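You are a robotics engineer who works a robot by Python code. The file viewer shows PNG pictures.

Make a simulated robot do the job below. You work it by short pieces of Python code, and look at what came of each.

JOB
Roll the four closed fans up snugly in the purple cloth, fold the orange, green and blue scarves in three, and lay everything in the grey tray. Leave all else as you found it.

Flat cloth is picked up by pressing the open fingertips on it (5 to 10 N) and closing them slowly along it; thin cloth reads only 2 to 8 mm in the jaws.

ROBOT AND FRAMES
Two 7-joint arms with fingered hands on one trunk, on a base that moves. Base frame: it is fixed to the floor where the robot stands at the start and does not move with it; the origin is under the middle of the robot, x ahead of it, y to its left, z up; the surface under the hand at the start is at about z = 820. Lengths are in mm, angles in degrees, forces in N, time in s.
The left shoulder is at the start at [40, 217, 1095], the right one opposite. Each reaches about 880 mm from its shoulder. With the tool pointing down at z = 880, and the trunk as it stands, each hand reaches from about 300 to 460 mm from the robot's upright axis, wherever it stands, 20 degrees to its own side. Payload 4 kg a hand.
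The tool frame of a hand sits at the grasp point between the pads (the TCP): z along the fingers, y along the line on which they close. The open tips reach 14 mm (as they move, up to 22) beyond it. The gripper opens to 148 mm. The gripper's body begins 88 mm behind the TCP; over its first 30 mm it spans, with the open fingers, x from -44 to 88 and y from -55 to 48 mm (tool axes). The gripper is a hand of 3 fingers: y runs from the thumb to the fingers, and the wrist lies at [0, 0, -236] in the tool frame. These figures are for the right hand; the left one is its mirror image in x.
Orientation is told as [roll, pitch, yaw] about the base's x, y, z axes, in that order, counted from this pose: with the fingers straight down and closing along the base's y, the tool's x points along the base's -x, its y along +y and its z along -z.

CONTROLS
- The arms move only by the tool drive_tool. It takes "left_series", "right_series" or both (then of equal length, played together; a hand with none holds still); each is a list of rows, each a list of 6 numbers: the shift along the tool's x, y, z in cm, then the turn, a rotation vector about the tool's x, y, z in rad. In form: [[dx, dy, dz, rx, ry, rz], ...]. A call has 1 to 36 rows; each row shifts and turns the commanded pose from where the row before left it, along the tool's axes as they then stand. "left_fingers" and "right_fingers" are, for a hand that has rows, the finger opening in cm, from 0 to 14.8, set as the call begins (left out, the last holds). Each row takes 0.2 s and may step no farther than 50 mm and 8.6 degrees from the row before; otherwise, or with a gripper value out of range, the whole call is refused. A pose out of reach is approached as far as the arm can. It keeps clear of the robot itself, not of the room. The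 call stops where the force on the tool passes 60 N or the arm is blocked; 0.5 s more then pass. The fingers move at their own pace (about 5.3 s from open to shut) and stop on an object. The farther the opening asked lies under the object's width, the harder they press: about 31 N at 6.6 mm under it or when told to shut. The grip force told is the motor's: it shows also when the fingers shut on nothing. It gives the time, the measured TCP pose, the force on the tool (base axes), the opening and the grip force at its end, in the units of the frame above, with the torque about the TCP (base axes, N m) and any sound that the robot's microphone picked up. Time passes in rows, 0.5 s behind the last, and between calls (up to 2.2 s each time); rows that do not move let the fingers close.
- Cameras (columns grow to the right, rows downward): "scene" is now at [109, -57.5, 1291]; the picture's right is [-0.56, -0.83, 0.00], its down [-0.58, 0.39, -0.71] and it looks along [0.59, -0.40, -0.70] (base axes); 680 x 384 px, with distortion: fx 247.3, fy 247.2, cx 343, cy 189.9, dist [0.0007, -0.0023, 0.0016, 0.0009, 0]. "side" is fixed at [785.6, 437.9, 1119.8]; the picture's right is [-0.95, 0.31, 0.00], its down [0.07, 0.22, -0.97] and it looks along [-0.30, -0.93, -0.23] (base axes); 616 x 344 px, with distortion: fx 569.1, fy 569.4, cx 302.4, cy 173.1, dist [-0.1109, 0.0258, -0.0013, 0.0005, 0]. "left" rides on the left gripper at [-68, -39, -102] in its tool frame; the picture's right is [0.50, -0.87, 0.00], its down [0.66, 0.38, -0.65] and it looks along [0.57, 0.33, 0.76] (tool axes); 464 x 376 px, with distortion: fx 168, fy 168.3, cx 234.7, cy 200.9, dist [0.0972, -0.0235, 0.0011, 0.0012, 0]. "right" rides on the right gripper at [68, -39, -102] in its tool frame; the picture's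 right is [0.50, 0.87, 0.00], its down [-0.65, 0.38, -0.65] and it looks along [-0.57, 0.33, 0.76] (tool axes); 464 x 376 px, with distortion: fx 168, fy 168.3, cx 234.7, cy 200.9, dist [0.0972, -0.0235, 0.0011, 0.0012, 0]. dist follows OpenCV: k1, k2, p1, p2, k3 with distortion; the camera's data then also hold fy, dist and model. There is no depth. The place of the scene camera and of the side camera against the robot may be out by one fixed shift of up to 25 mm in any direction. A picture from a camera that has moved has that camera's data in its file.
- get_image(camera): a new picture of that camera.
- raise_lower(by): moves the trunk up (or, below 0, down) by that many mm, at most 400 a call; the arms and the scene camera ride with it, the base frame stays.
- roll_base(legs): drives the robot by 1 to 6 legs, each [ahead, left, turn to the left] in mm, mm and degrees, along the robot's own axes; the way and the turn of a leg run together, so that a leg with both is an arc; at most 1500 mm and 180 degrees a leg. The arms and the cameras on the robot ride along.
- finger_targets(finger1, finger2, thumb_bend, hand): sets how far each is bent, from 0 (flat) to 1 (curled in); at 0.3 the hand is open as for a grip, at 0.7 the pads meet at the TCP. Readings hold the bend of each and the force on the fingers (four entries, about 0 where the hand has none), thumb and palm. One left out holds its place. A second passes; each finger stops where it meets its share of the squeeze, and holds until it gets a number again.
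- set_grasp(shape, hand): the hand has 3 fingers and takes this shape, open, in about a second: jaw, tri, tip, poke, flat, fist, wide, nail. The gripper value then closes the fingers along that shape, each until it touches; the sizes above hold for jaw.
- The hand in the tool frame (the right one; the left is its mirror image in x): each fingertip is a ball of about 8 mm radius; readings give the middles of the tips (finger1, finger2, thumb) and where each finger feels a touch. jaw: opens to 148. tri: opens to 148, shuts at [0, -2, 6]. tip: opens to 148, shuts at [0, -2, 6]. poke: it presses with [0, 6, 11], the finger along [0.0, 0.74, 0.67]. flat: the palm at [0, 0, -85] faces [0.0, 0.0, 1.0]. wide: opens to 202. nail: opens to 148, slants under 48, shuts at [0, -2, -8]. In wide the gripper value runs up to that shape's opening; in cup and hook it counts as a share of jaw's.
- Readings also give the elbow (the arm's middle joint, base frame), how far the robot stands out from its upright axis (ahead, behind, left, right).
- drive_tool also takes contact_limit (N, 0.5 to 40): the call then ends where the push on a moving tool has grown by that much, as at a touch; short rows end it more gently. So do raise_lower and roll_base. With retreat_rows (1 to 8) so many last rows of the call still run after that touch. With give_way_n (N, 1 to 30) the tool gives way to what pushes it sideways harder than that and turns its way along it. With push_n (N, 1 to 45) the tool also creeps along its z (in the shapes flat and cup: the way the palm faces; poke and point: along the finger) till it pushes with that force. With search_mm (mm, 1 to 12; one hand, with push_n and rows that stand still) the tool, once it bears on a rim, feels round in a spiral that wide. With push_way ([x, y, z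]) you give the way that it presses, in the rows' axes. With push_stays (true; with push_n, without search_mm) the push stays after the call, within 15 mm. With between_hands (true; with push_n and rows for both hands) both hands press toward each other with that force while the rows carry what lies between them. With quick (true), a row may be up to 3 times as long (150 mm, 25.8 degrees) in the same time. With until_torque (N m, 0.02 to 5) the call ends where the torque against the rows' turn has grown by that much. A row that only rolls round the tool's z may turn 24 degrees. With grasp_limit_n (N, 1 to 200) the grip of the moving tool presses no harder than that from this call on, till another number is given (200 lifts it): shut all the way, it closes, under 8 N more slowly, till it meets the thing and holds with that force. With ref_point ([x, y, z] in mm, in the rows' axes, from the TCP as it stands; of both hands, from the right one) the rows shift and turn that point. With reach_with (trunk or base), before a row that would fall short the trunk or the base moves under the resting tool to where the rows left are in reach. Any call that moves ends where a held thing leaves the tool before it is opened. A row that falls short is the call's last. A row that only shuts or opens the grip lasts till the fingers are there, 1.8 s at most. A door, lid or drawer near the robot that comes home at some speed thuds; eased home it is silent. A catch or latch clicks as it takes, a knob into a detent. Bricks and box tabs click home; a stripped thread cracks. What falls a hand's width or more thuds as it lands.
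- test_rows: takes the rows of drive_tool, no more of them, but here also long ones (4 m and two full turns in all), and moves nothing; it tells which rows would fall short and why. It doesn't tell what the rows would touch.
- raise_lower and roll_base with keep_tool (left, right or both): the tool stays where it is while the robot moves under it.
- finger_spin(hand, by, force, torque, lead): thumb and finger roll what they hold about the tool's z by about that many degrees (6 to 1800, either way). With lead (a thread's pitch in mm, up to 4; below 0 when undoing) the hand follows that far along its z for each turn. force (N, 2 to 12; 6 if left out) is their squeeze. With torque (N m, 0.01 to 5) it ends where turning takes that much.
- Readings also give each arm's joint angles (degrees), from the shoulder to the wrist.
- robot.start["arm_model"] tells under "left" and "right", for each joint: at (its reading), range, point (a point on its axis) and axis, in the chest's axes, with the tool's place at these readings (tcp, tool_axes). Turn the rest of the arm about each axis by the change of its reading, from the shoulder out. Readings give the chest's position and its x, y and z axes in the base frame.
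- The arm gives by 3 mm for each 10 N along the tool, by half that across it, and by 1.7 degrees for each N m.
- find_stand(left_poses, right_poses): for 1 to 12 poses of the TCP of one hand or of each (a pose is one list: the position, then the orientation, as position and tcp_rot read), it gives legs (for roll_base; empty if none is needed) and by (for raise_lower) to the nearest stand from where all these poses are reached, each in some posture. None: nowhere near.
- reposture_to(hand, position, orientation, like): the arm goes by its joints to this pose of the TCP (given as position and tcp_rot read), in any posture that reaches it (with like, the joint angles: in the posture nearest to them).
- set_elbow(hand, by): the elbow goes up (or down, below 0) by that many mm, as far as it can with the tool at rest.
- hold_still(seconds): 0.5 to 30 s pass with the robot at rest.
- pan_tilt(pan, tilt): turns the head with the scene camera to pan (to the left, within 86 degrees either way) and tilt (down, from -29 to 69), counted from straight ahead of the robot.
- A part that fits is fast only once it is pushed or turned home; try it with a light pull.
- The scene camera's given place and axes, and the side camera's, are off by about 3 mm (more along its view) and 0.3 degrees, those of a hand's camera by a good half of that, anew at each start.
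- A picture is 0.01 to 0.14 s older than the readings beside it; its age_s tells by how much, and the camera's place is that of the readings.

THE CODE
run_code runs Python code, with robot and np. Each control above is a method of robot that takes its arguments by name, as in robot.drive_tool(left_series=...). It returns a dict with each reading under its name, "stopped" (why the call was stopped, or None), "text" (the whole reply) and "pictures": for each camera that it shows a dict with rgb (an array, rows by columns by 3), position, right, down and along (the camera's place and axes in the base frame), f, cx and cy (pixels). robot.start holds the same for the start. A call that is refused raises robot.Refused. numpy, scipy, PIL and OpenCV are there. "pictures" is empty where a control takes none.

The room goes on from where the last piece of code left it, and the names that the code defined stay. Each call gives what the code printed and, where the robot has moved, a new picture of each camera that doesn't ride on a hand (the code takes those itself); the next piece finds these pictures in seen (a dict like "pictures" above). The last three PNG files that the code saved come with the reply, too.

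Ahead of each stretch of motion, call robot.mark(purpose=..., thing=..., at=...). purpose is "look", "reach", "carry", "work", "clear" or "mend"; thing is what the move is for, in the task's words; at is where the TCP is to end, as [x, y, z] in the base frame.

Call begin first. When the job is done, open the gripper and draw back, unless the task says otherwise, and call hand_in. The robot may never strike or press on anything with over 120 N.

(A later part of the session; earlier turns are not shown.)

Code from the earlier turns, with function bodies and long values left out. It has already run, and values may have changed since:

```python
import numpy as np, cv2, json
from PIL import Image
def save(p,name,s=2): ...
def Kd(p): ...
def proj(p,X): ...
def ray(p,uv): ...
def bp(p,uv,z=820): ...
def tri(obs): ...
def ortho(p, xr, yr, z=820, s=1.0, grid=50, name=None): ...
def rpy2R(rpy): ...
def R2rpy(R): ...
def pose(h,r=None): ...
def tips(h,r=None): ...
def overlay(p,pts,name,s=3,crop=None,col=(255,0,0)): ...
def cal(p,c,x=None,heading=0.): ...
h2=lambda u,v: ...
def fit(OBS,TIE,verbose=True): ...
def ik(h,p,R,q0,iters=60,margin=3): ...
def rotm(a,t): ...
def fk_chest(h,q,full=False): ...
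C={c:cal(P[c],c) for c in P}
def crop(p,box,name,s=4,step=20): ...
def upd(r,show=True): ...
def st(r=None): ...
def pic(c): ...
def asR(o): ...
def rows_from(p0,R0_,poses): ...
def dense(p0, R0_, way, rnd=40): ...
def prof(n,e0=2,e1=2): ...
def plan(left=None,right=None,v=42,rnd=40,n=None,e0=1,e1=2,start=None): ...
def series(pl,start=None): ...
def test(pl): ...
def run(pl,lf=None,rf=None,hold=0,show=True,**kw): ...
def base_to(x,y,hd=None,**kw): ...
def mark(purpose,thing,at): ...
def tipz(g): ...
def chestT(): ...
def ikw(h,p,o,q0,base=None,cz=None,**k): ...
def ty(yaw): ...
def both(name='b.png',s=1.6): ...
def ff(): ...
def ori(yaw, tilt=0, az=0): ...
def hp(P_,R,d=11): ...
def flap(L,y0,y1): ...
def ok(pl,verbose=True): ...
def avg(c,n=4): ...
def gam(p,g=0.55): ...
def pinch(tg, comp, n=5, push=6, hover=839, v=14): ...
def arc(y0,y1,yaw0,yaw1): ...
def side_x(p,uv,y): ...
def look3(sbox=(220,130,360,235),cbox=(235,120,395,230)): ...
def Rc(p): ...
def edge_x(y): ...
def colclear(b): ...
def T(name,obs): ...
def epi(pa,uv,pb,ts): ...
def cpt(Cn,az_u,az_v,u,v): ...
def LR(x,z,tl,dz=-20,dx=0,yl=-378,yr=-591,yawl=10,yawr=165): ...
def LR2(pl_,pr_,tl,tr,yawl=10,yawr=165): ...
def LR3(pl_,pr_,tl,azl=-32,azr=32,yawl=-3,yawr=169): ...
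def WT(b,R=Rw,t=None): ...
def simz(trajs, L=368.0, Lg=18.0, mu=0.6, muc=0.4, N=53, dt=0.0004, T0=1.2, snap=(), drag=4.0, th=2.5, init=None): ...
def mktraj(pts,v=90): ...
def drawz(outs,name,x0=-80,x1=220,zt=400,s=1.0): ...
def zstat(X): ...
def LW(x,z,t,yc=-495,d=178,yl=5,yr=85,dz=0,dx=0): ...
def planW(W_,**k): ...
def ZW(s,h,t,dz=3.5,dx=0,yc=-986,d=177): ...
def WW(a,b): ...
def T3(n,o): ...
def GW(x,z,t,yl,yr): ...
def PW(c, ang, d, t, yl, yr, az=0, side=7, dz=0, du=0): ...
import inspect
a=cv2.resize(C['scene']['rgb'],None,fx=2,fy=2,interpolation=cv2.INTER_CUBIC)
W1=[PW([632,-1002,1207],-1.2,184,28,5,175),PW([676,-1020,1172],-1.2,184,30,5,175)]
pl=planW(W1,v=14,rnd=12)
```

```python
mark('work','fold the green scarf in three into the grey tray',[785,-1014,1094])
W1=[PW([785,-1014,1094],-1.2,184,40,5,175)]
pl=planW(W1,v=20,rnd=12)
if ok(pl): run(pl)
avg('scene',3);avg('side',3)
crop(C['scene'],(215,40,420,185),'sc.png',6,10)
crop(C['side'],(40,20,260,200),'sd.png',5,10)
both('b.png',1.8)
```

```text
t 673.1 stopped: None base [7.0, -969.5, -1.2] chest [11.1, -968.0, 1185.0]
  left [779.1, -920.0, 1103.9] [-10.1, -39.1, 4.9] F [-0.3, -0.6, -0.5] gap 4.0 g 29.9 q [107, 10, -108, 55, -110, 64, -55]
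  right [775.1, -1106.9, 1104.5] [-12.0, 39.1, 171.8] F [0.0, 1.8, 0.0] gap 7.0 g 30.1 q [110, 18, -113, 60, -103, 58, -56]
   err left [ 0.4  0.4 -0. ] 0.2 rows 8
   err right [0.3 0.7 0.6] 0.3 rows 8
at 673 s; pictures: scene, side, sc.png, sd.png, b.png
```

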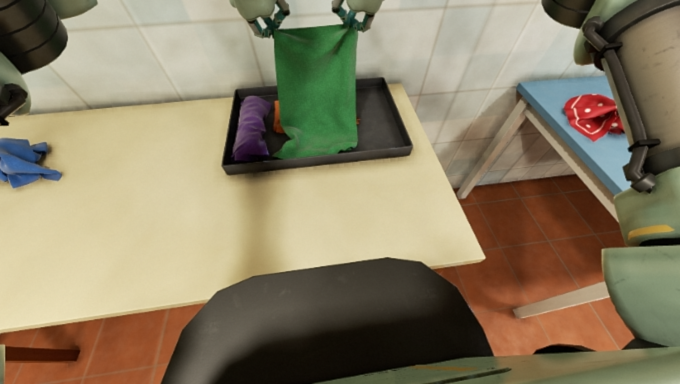

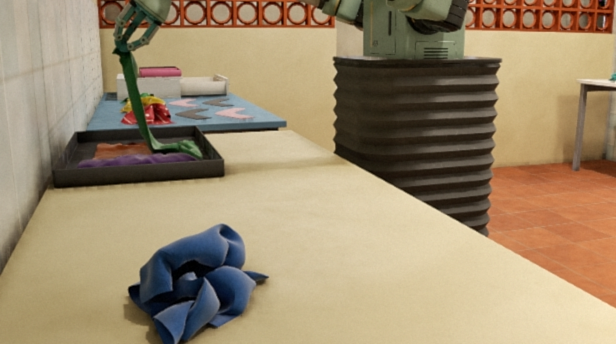

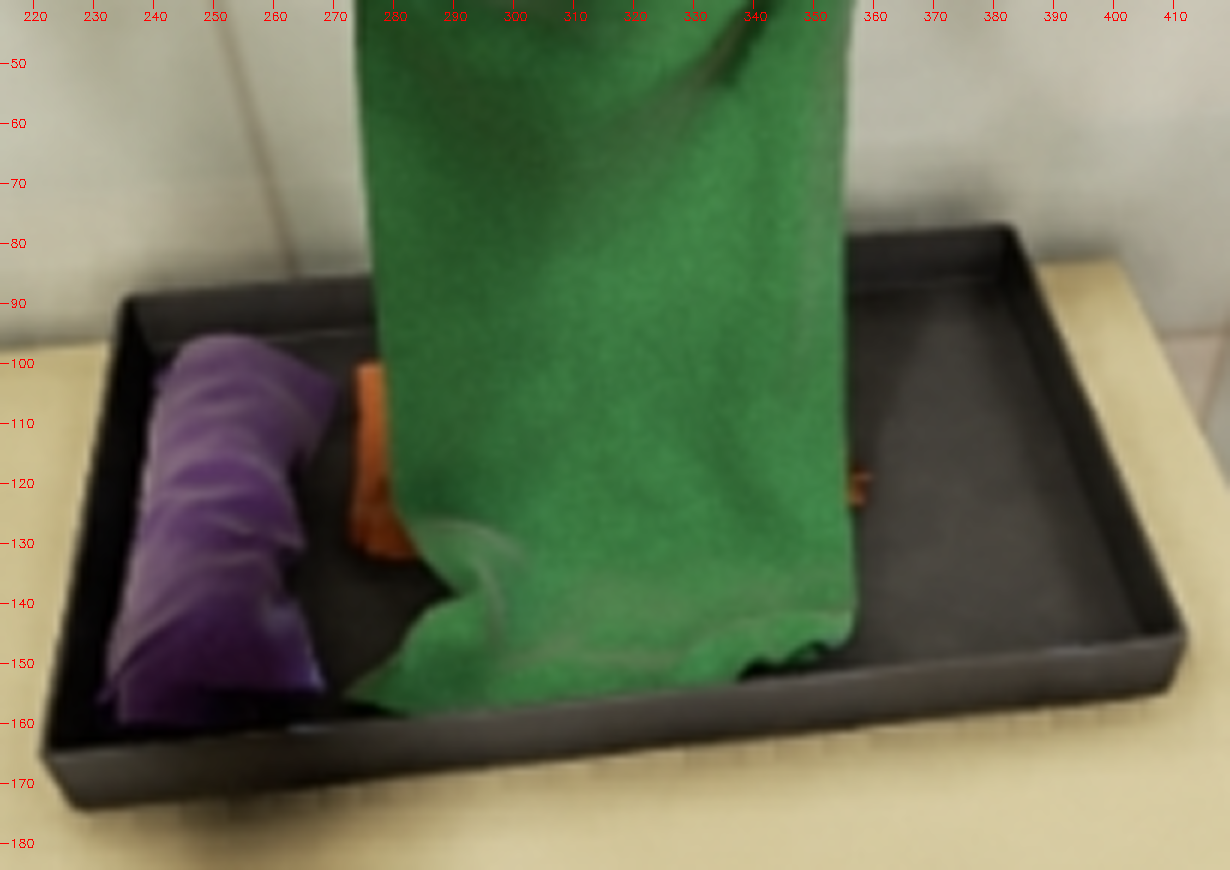

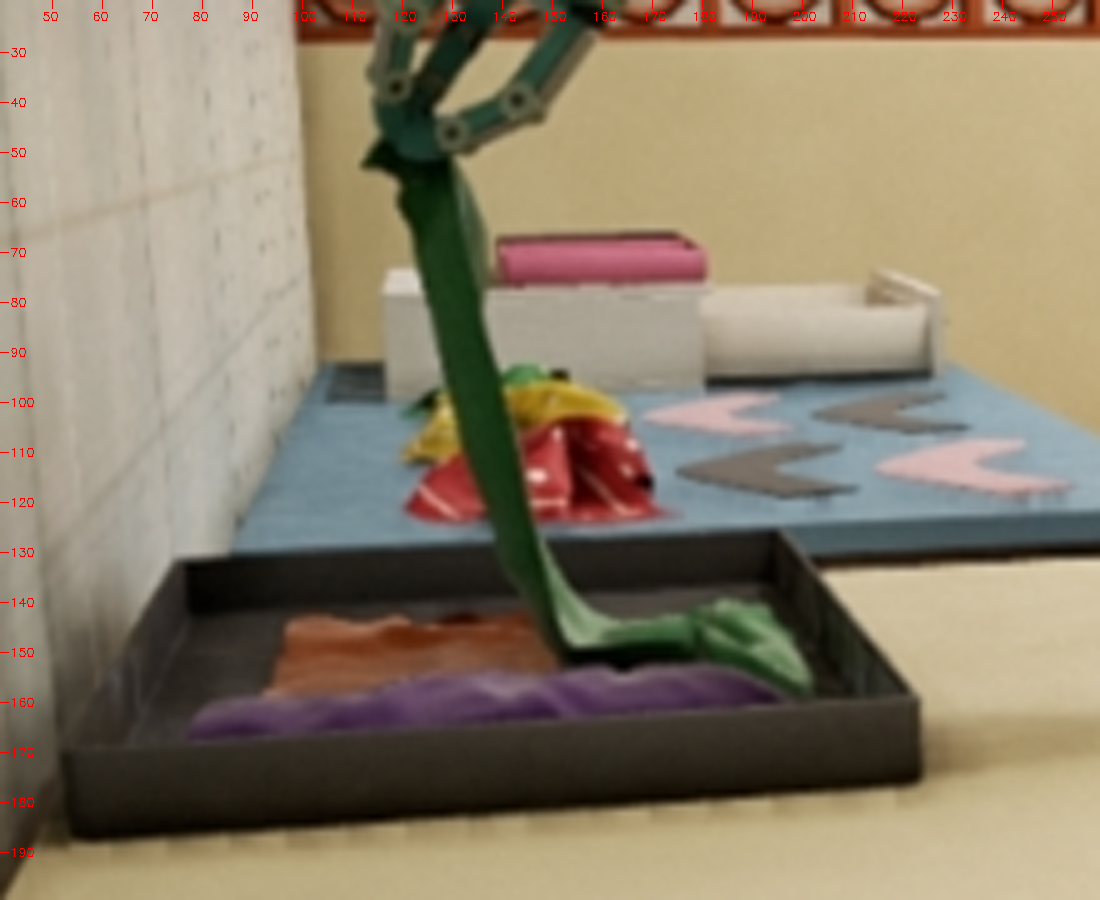

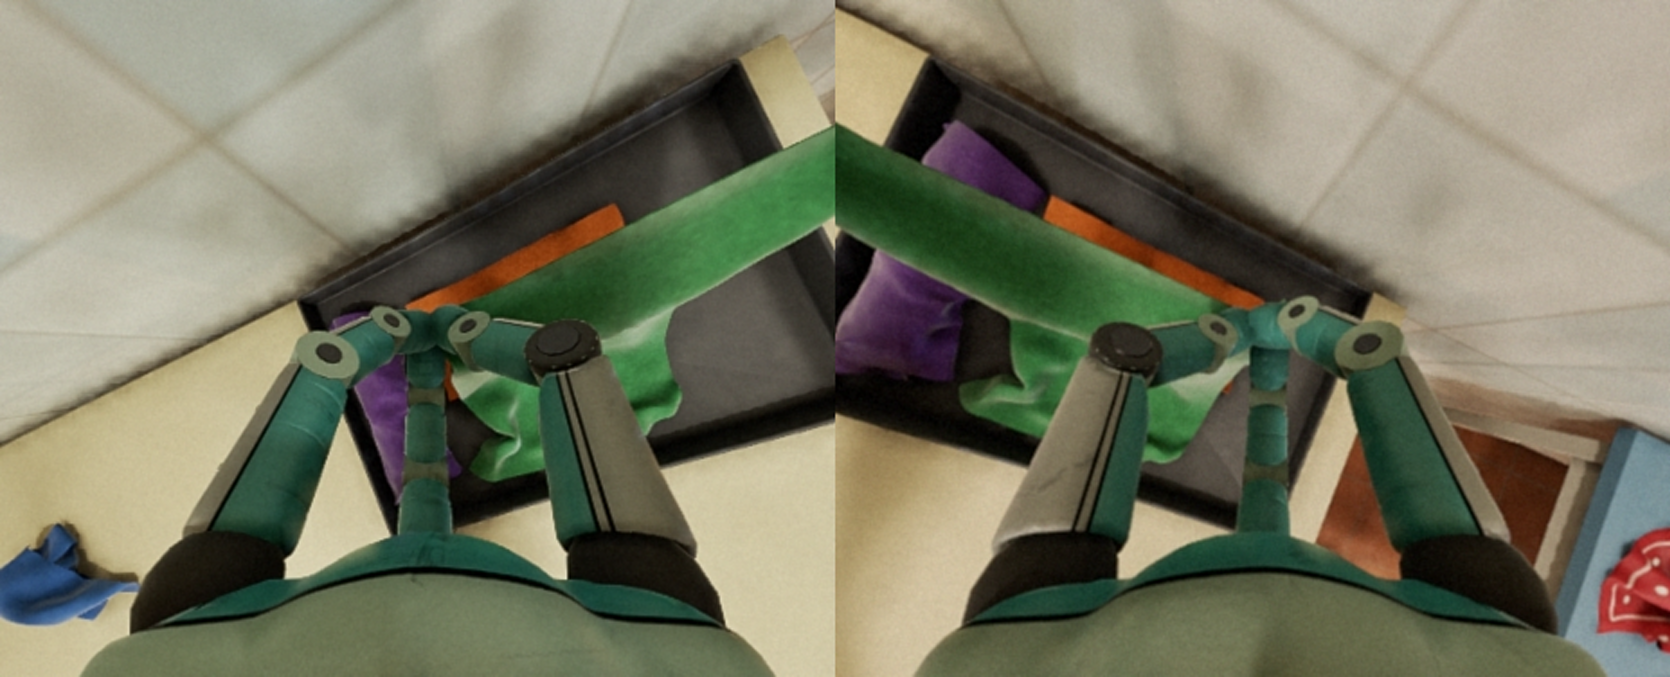

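```python
avg('left',3);avg('right',3)
a=[gam(ortho(C[c],(560,800),(-1180,-800),z=830,s=2.0,grid=20)) if False else ortho(C[c],(560,800),(-1180,-800),z=830,s=2.0,grid=20) for c in('left','right','scene')]
Image.fromarray(np.vstack([np.hstack(a[:2]),np.hstack([a[2],np.zeros_like(a[2])])])).save('o.png')
for uv,y in [((152,152),-895),((201,157),-858),((142,135),-895),((149,135),-1000),((156,143),-1110),((193,141),-1110)]:
    print(uv,np.round(side_x(C['side'],uv,y)))
```

```text
(152, 152) [[ 724. -895.  852.]]
(201, 157) [[ 615. -858.  841.]]
(142, 135) [[ 744. -895.  893.]]
(149, 135) [[  723. -1000.   875.]]
(156, 143) [[  701. -1110.   835.]]
(193, 141) [[  602. -1110.   835.]]
at 673 s; pictures: o.png
```

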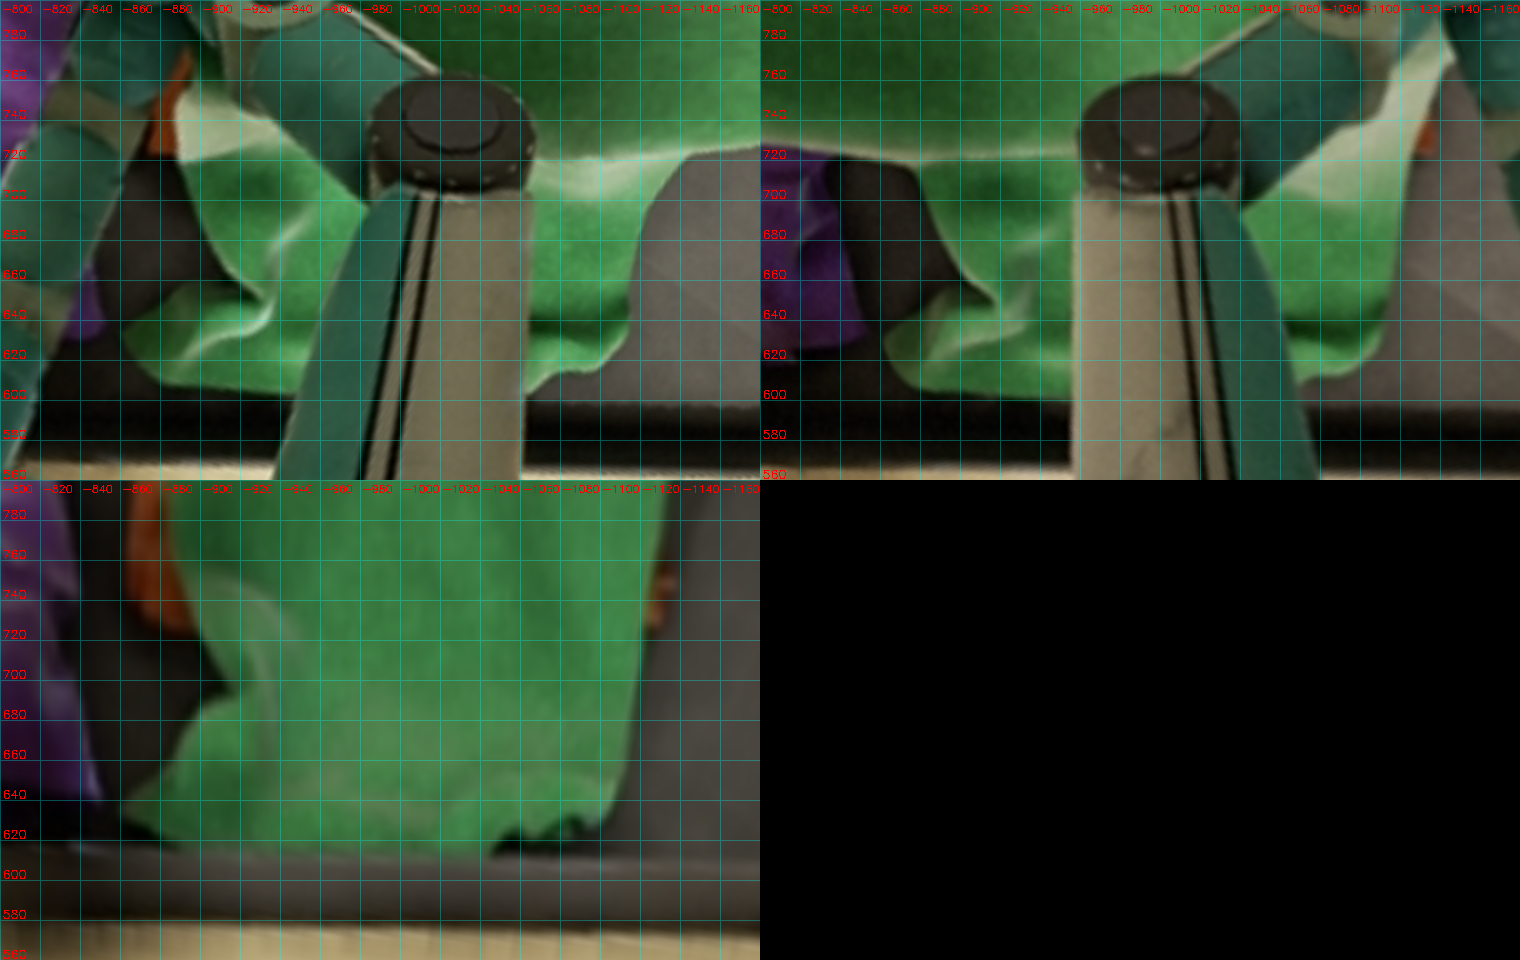

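```python
mark('work','fold the green scarf in three into the grey tray',[604,-1016,962])
W1=[PW([760,-1016,1068],-1.2,184,37,5,175),PW([604,-1016,962],-1.2,184,20,5,175)]
pl=planW(W1,v=22,rnd=15)
if ok(pl): run(pl)
avg('scene',3);avg('side',3)
crop(C['side'],(40,60,260,200),'sd.png',5,10)
both('b.png',1.8)
a=[ortho(C[c],(560,800),(-1180,-800),z=835,s=2.0,grid=20) for c in('left','right')]
Image.fromarray(np.hstack(a)).save('o.png')
```

```text
t 676.9 stopped: None base [7.0, -969.5, -1.2] chest [10.4, -968.1, 1185.0]
  left [602.2, -922.6, 973.5] [-8.3, -19.4, 3.9] F [0.8, -0.4, 0.6] gap 4.0 g 30.0 q [106, 21, -112, 93, -114, 71, -31]
  right [598.6, -1110.6, 973.2] [-9.6, 19.2, 173.6] F [0.1, 1.5, -0.3] gap 7.0 g 29.9 q [110, 30, -120, 97, -107, 62, -35]
   err left [ 0.7 -0.2 -0.6] 0.1 rows 12
   err right [ 1.  -1.  -0.9] 0.5 rows 12
at 677 s; pictures: scene, side, sd.png, b.png, o.png
```

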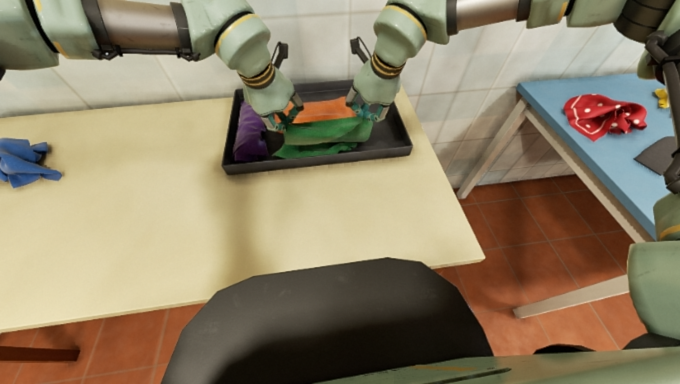

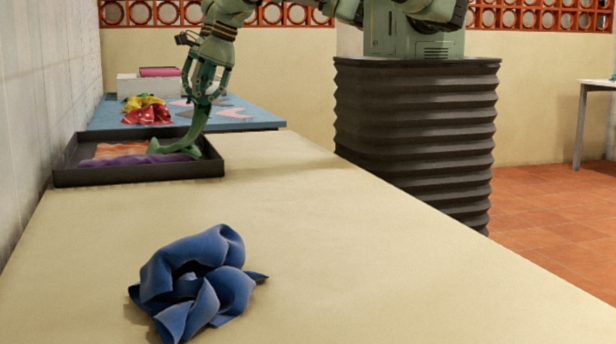

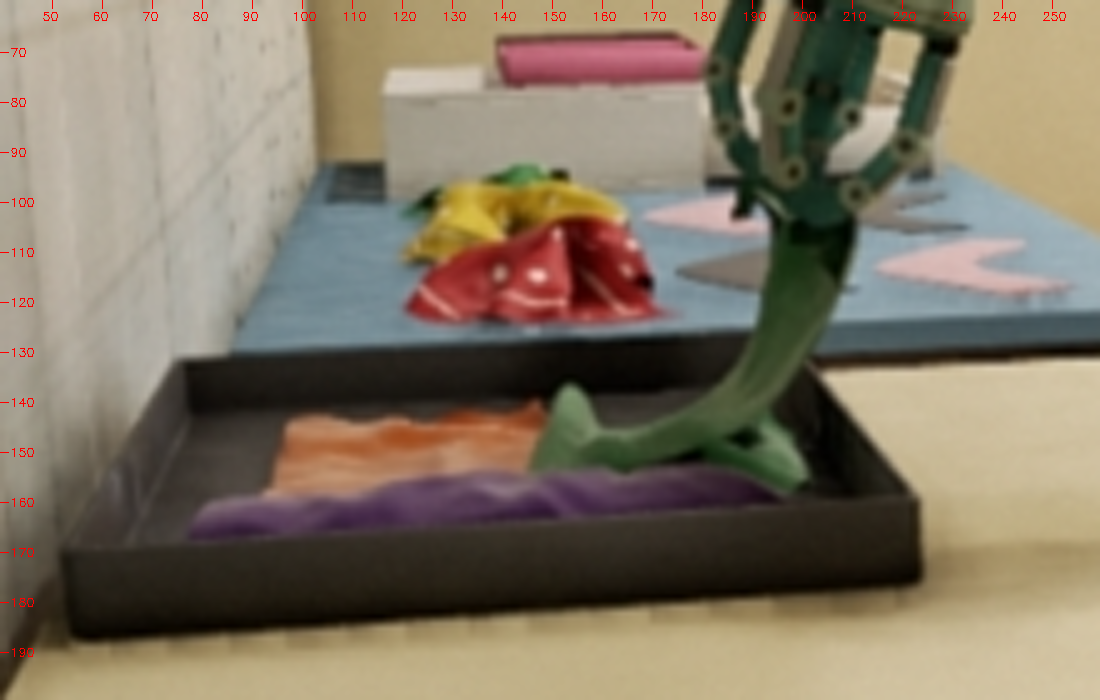

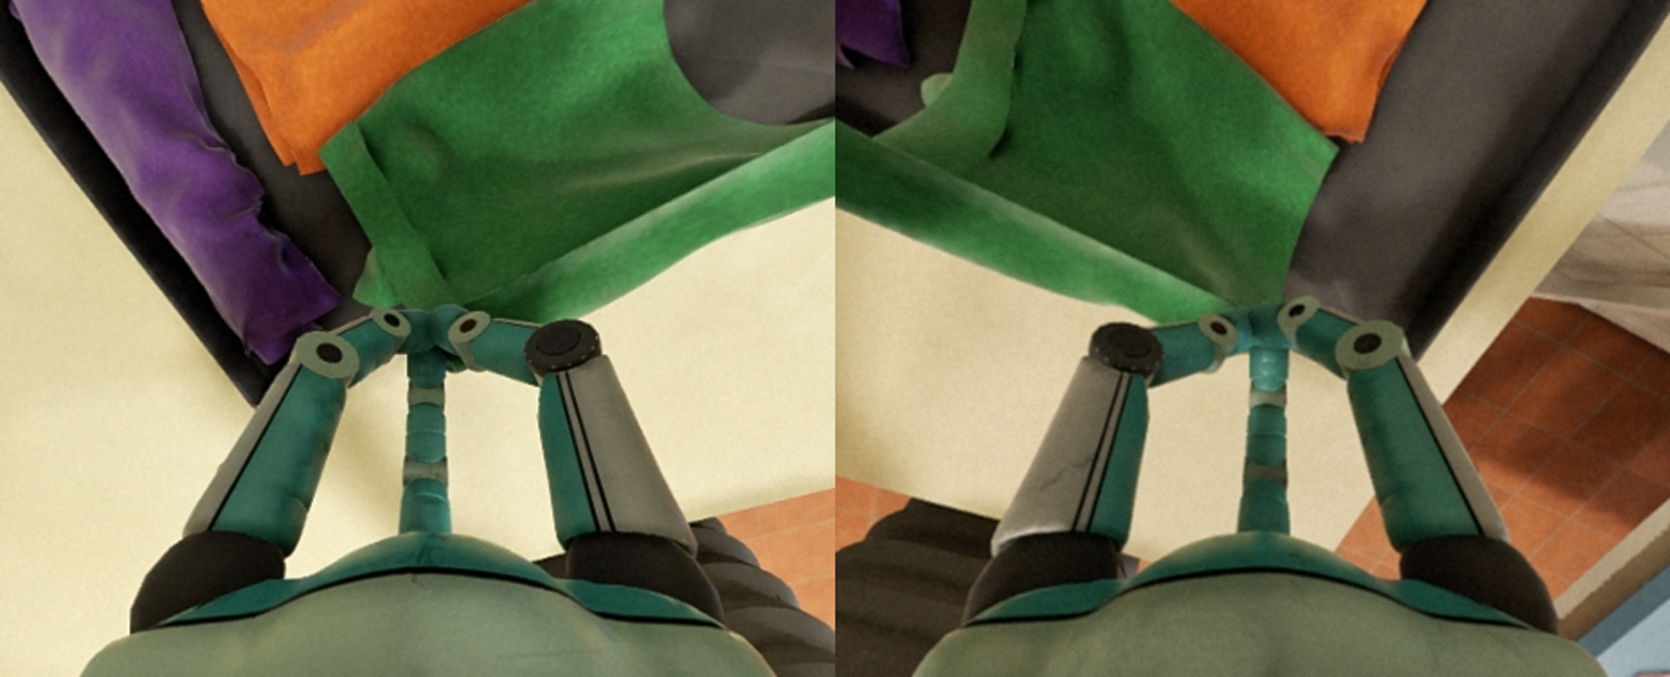

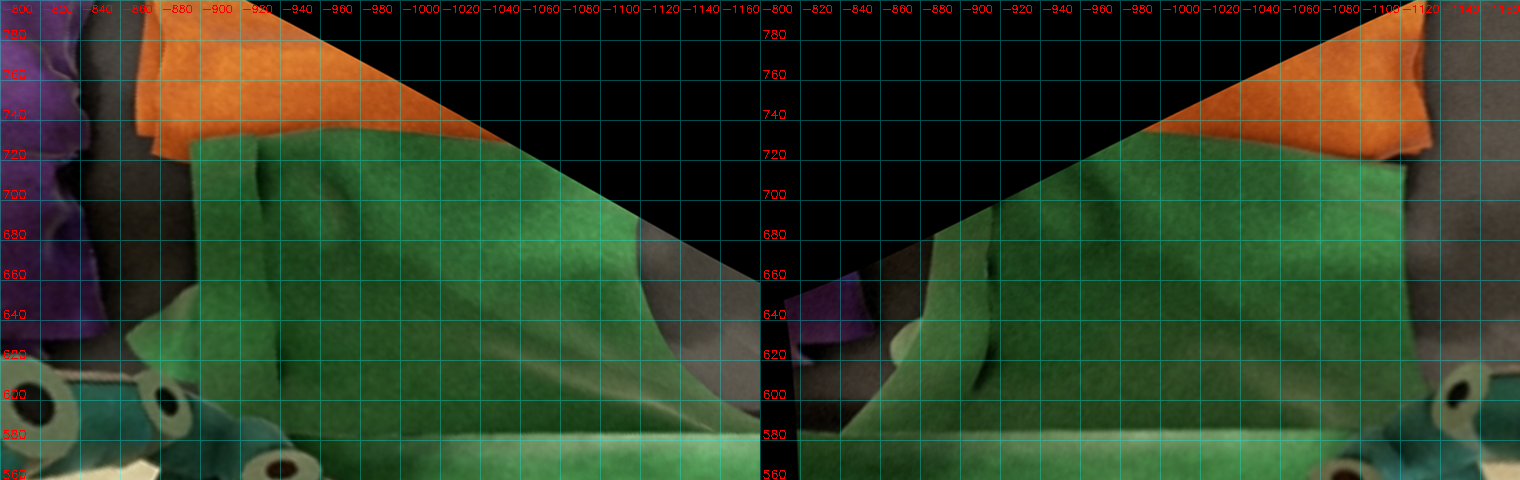

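```python
avg('scene',5);avg('side',5);avg('right',4);avg('left',4)
crop(C['scene'],(250,85,400,170),'sc.png',8,10)
im=crop(C['side'],(165,70,235,165),None,10,10)
im=(255*(im/255.)**0.65).astype(np.uint8);Image.fromarray(im).save('sd.png')
a=crop(C['right'],(0,0,200,160),None,4,20);b=crop(C['left'],(160,50,360,210),None,4,20)
Image.fromarray(np.hstack([a,b])).save('b.png')
print(tips('left'),tips('right'))
```

```text
[[ 606.21084368 -922.88059818  969.41657036]
 [ 596.36565093 -920.57630836  965.55361446]
 [ 604.41738539 -933.28677878  971.08836956]] [[  605.6679548  -1108.5081239    972.85638771]
 [  596.66462652 -1117.37115906   968.64964457]
 [  600.23834274 -1101.92629598   970.38882737]]
at 677 s; pictures: sc.png, sd.png, b.png
```

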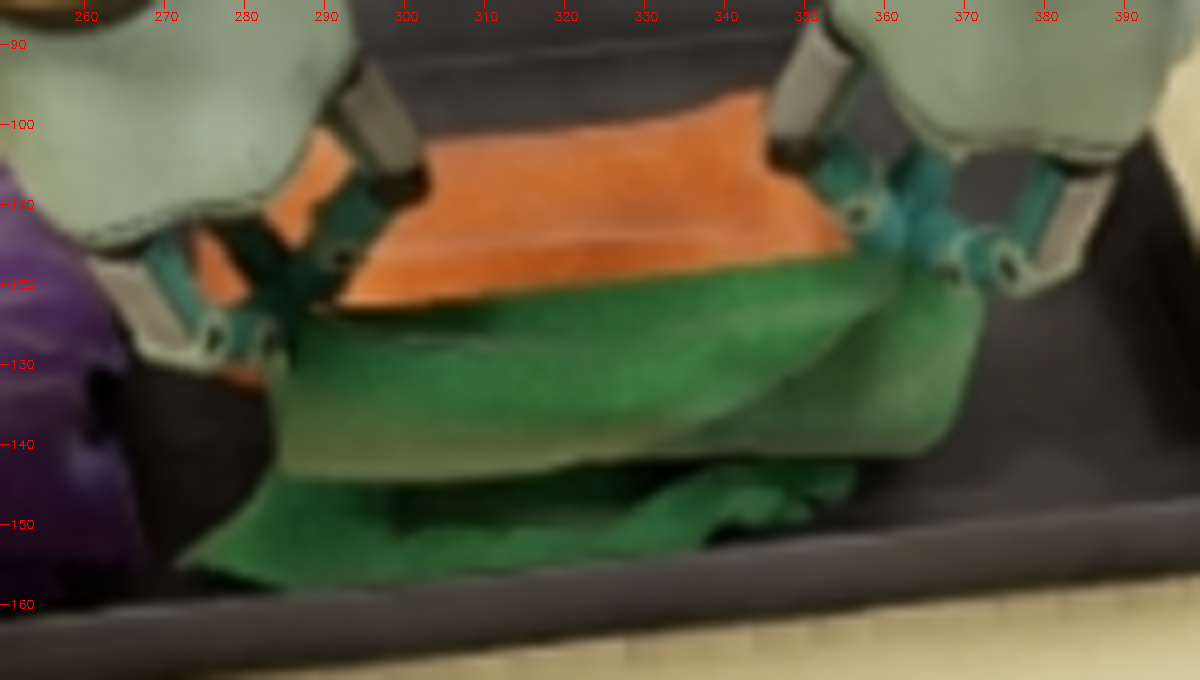

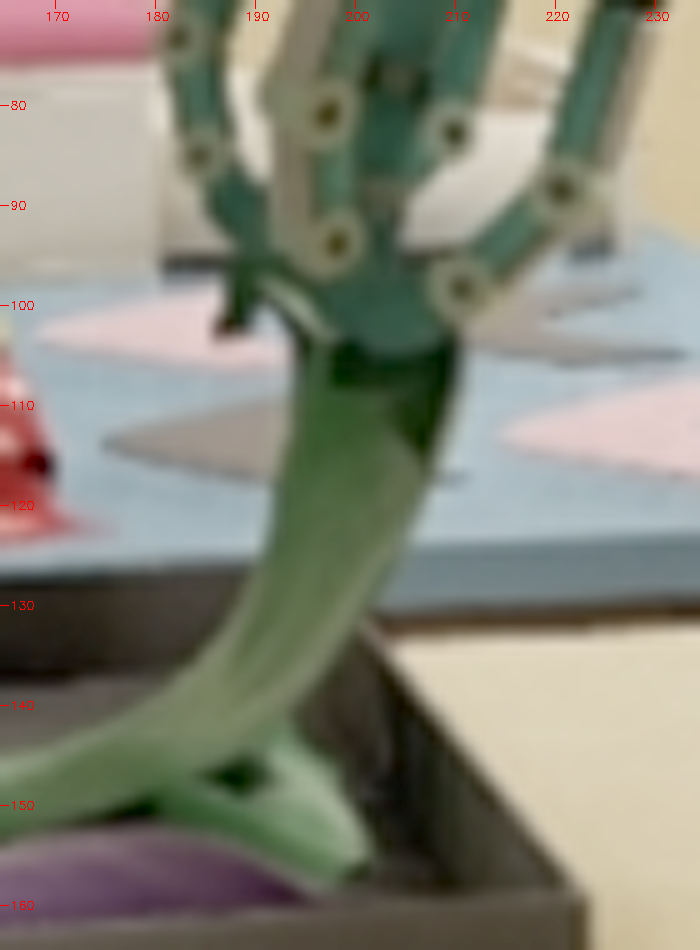

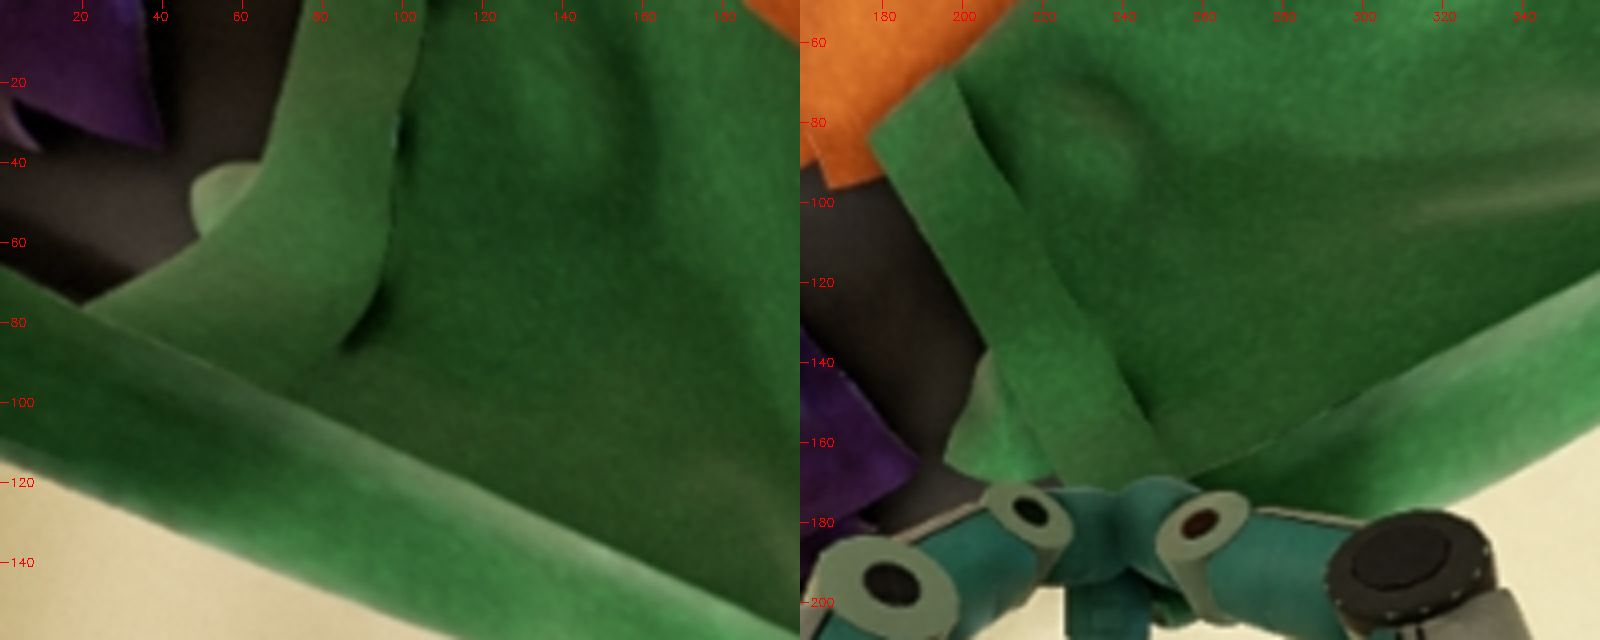

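```python
def PW2(c,ang,d,t,yl,yr,sl=7,sr=7,az=0,dz=0,du=0):
    return (PW(c,ang,d,t,yl,yr,az,sl,dz,du)[0],PW(c,ang,d,t,yl,yr,az,sr,dz,du)[1])
W1=[PW2([670,-1014,1070],-1.2,182,24,28,175,3,7),PW2([660,-1012,1160],-1.2,180,26,48,175,0,7),PW2([640,-1010,1228],-1.2,179,28,60,175,-3,7)]
pl=planW(W1,v=32,rnd=40);print(len(pl['left']),ok(pl))
# later poses with the turned left hand
for W in ([PW2([785,-1014,1094],-1.2,180,40,60,175,-3,7)],[PW2([604,-1014,962],-1.2,180,20,60,175,-3,7)],[PW2([710,-1014,846],-1.2,180,20,60,175,-3,7)]):
    print(ok(planW(W1+W,v=48)))
```

```text
11 True
True
True
True
at 677 s; pictures: scene, side
```

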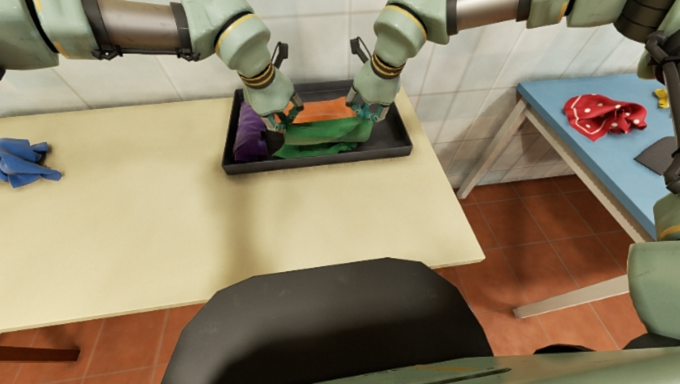

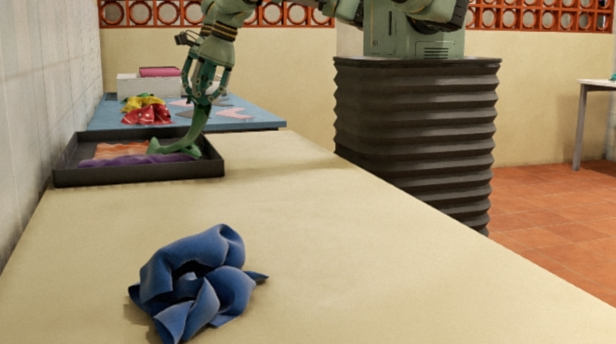

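```python
mark('mend','green scarf: open the turned-in side edge',[640,-1010,1228])
W1=[PW2([670,-1014,1070],-1.2,180,24,28,175,3,7),PW2([660,-1012,1160],-1.2,177,26,48,175,0,7),PW2([640,-1010,1228],-1.2,175,28,60,175,-3,7)]
pl=planW(W1,v=32,rnd=40)
if ok(pl): run(pl)
avg('scene',3);avg('side',3)
crop(C['scene'],(215,0,420,185),'sc.png',5,10)
crop(C['side'],(100,0,260,200),'sd.png',5,10)
both('b.png',1.8)
```

```text
t 680.4 stopped: None base [7.0, -969.5, -1.2] chest [10.1, -968.2, 1185.0]
  left [634.6, -923.3, 1239.5] [-23.3, -16.6, 63.0] F [-0.4, 0.8, -1.0] gap 4.0 g 29.5 q [128, 10, -108, 68, -107, 98, -5]
  right [631.4, -1098.3, 1239.9] [-9.8, 27.1, 173.2] F [0.6, 1.0, -0.2] gap 7.0 g 30.1 q [131, 23, -113, 76, -93, 84, -62]
   err left [-1.1 -0.1  0. ] 0.2 rows 11
   err right [-0.7  0.8  0.5] 0.4 rows 11
at 683 s; pictures: scene, side, sc.png, sd.png, b.png
```

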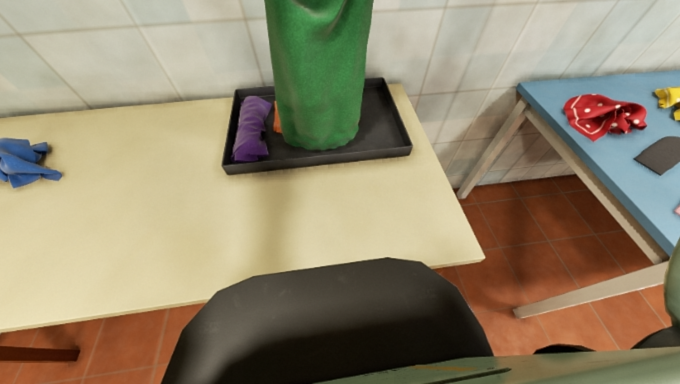

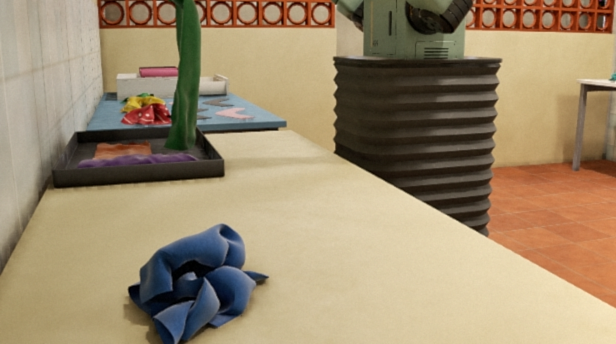

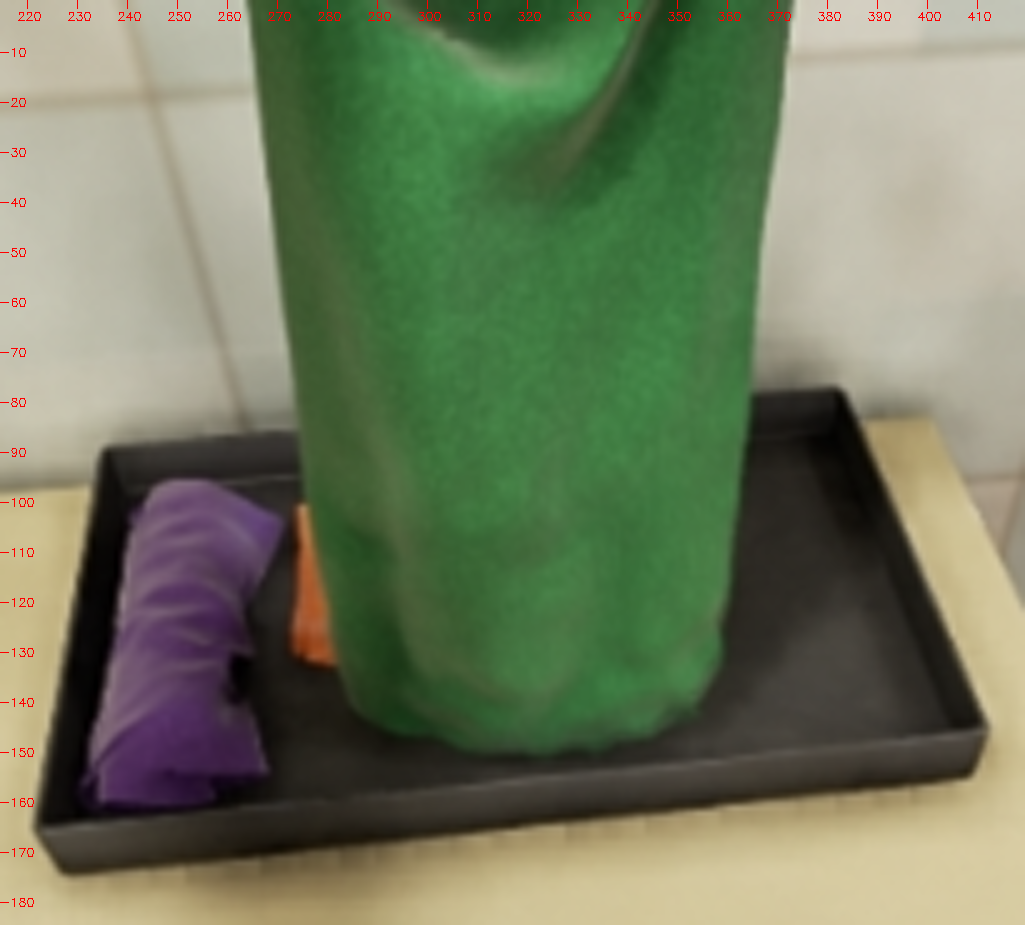

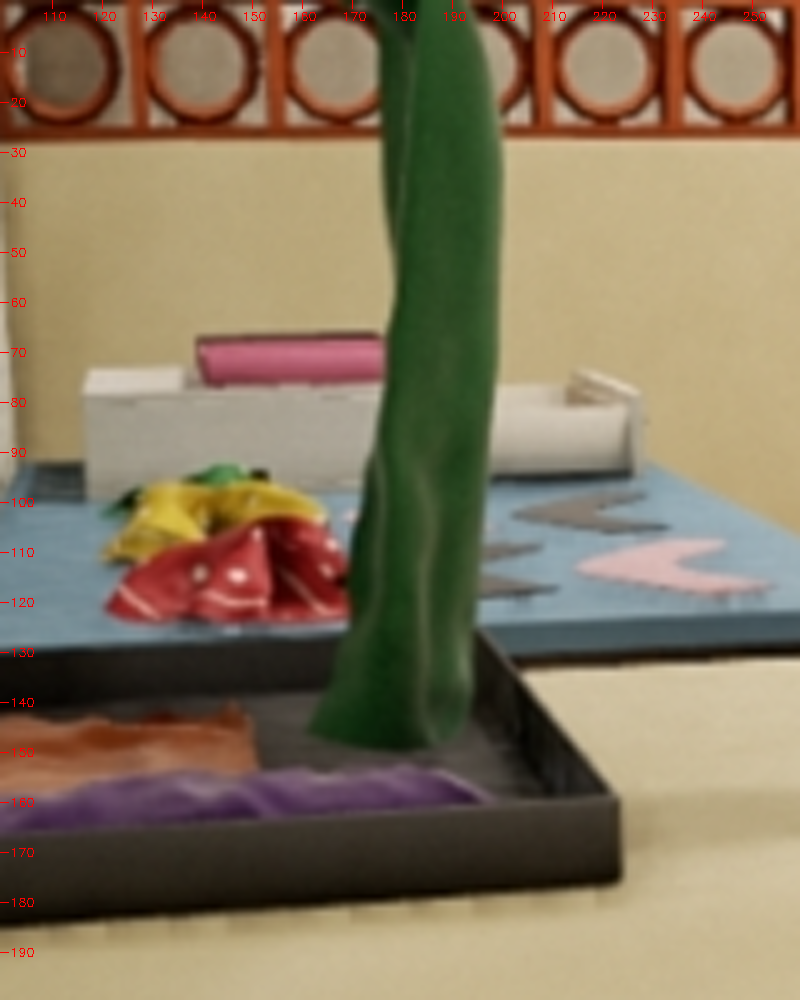

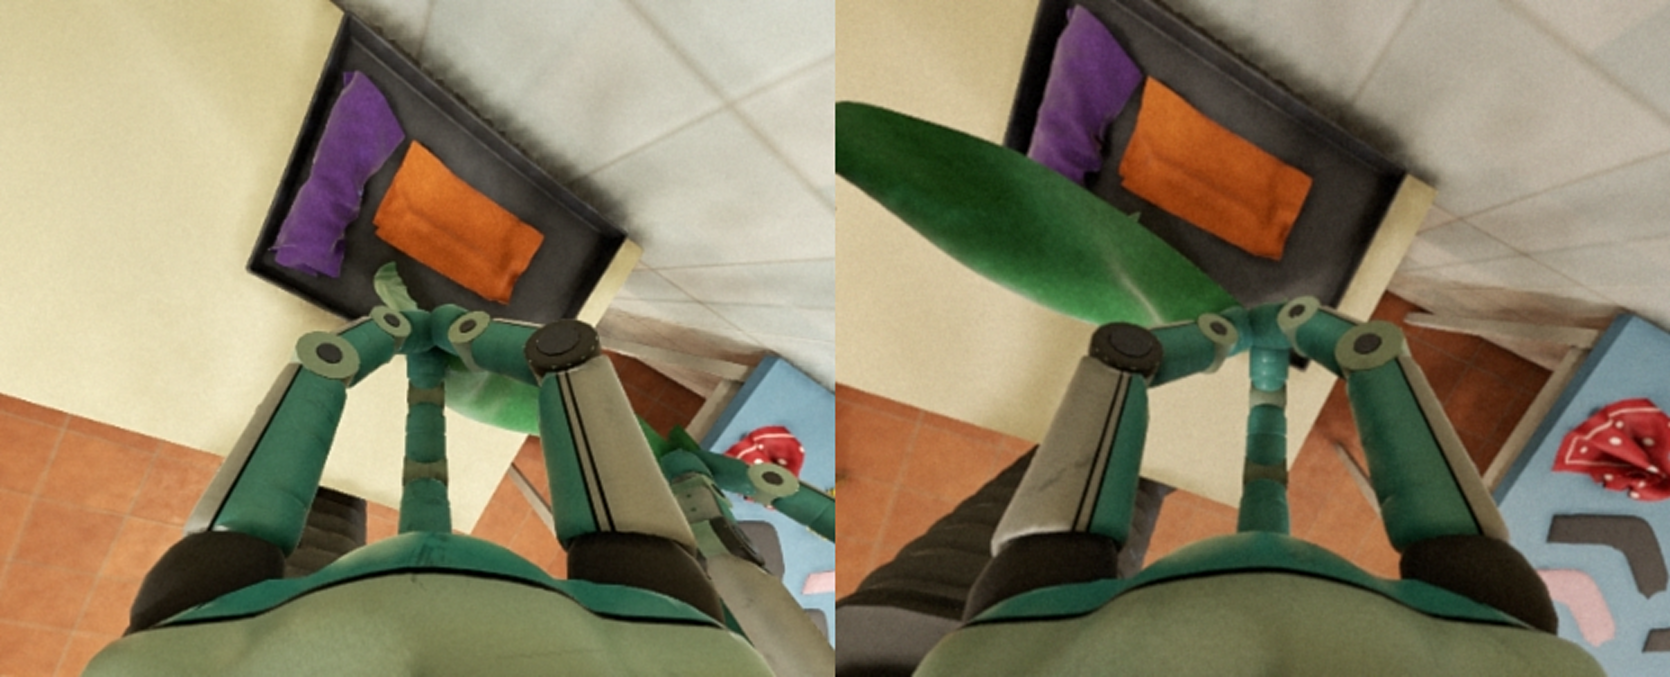

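```python
mark('look','green scarf',pose('left')[0])
upd(robot.pan_tilt(pan=-4,tilt=36),show=False)
avg('scene',5)
crop(gam(C['scene'],0.8),(250,50,450,260),'sc.png',5,10)
avg('left',3)
crop(gam(C['left'],0.8),(180,130,464,330),'b.png',4,20)
```

```text
at 684 s; pictures: scene, side, sc.png, b.png
```

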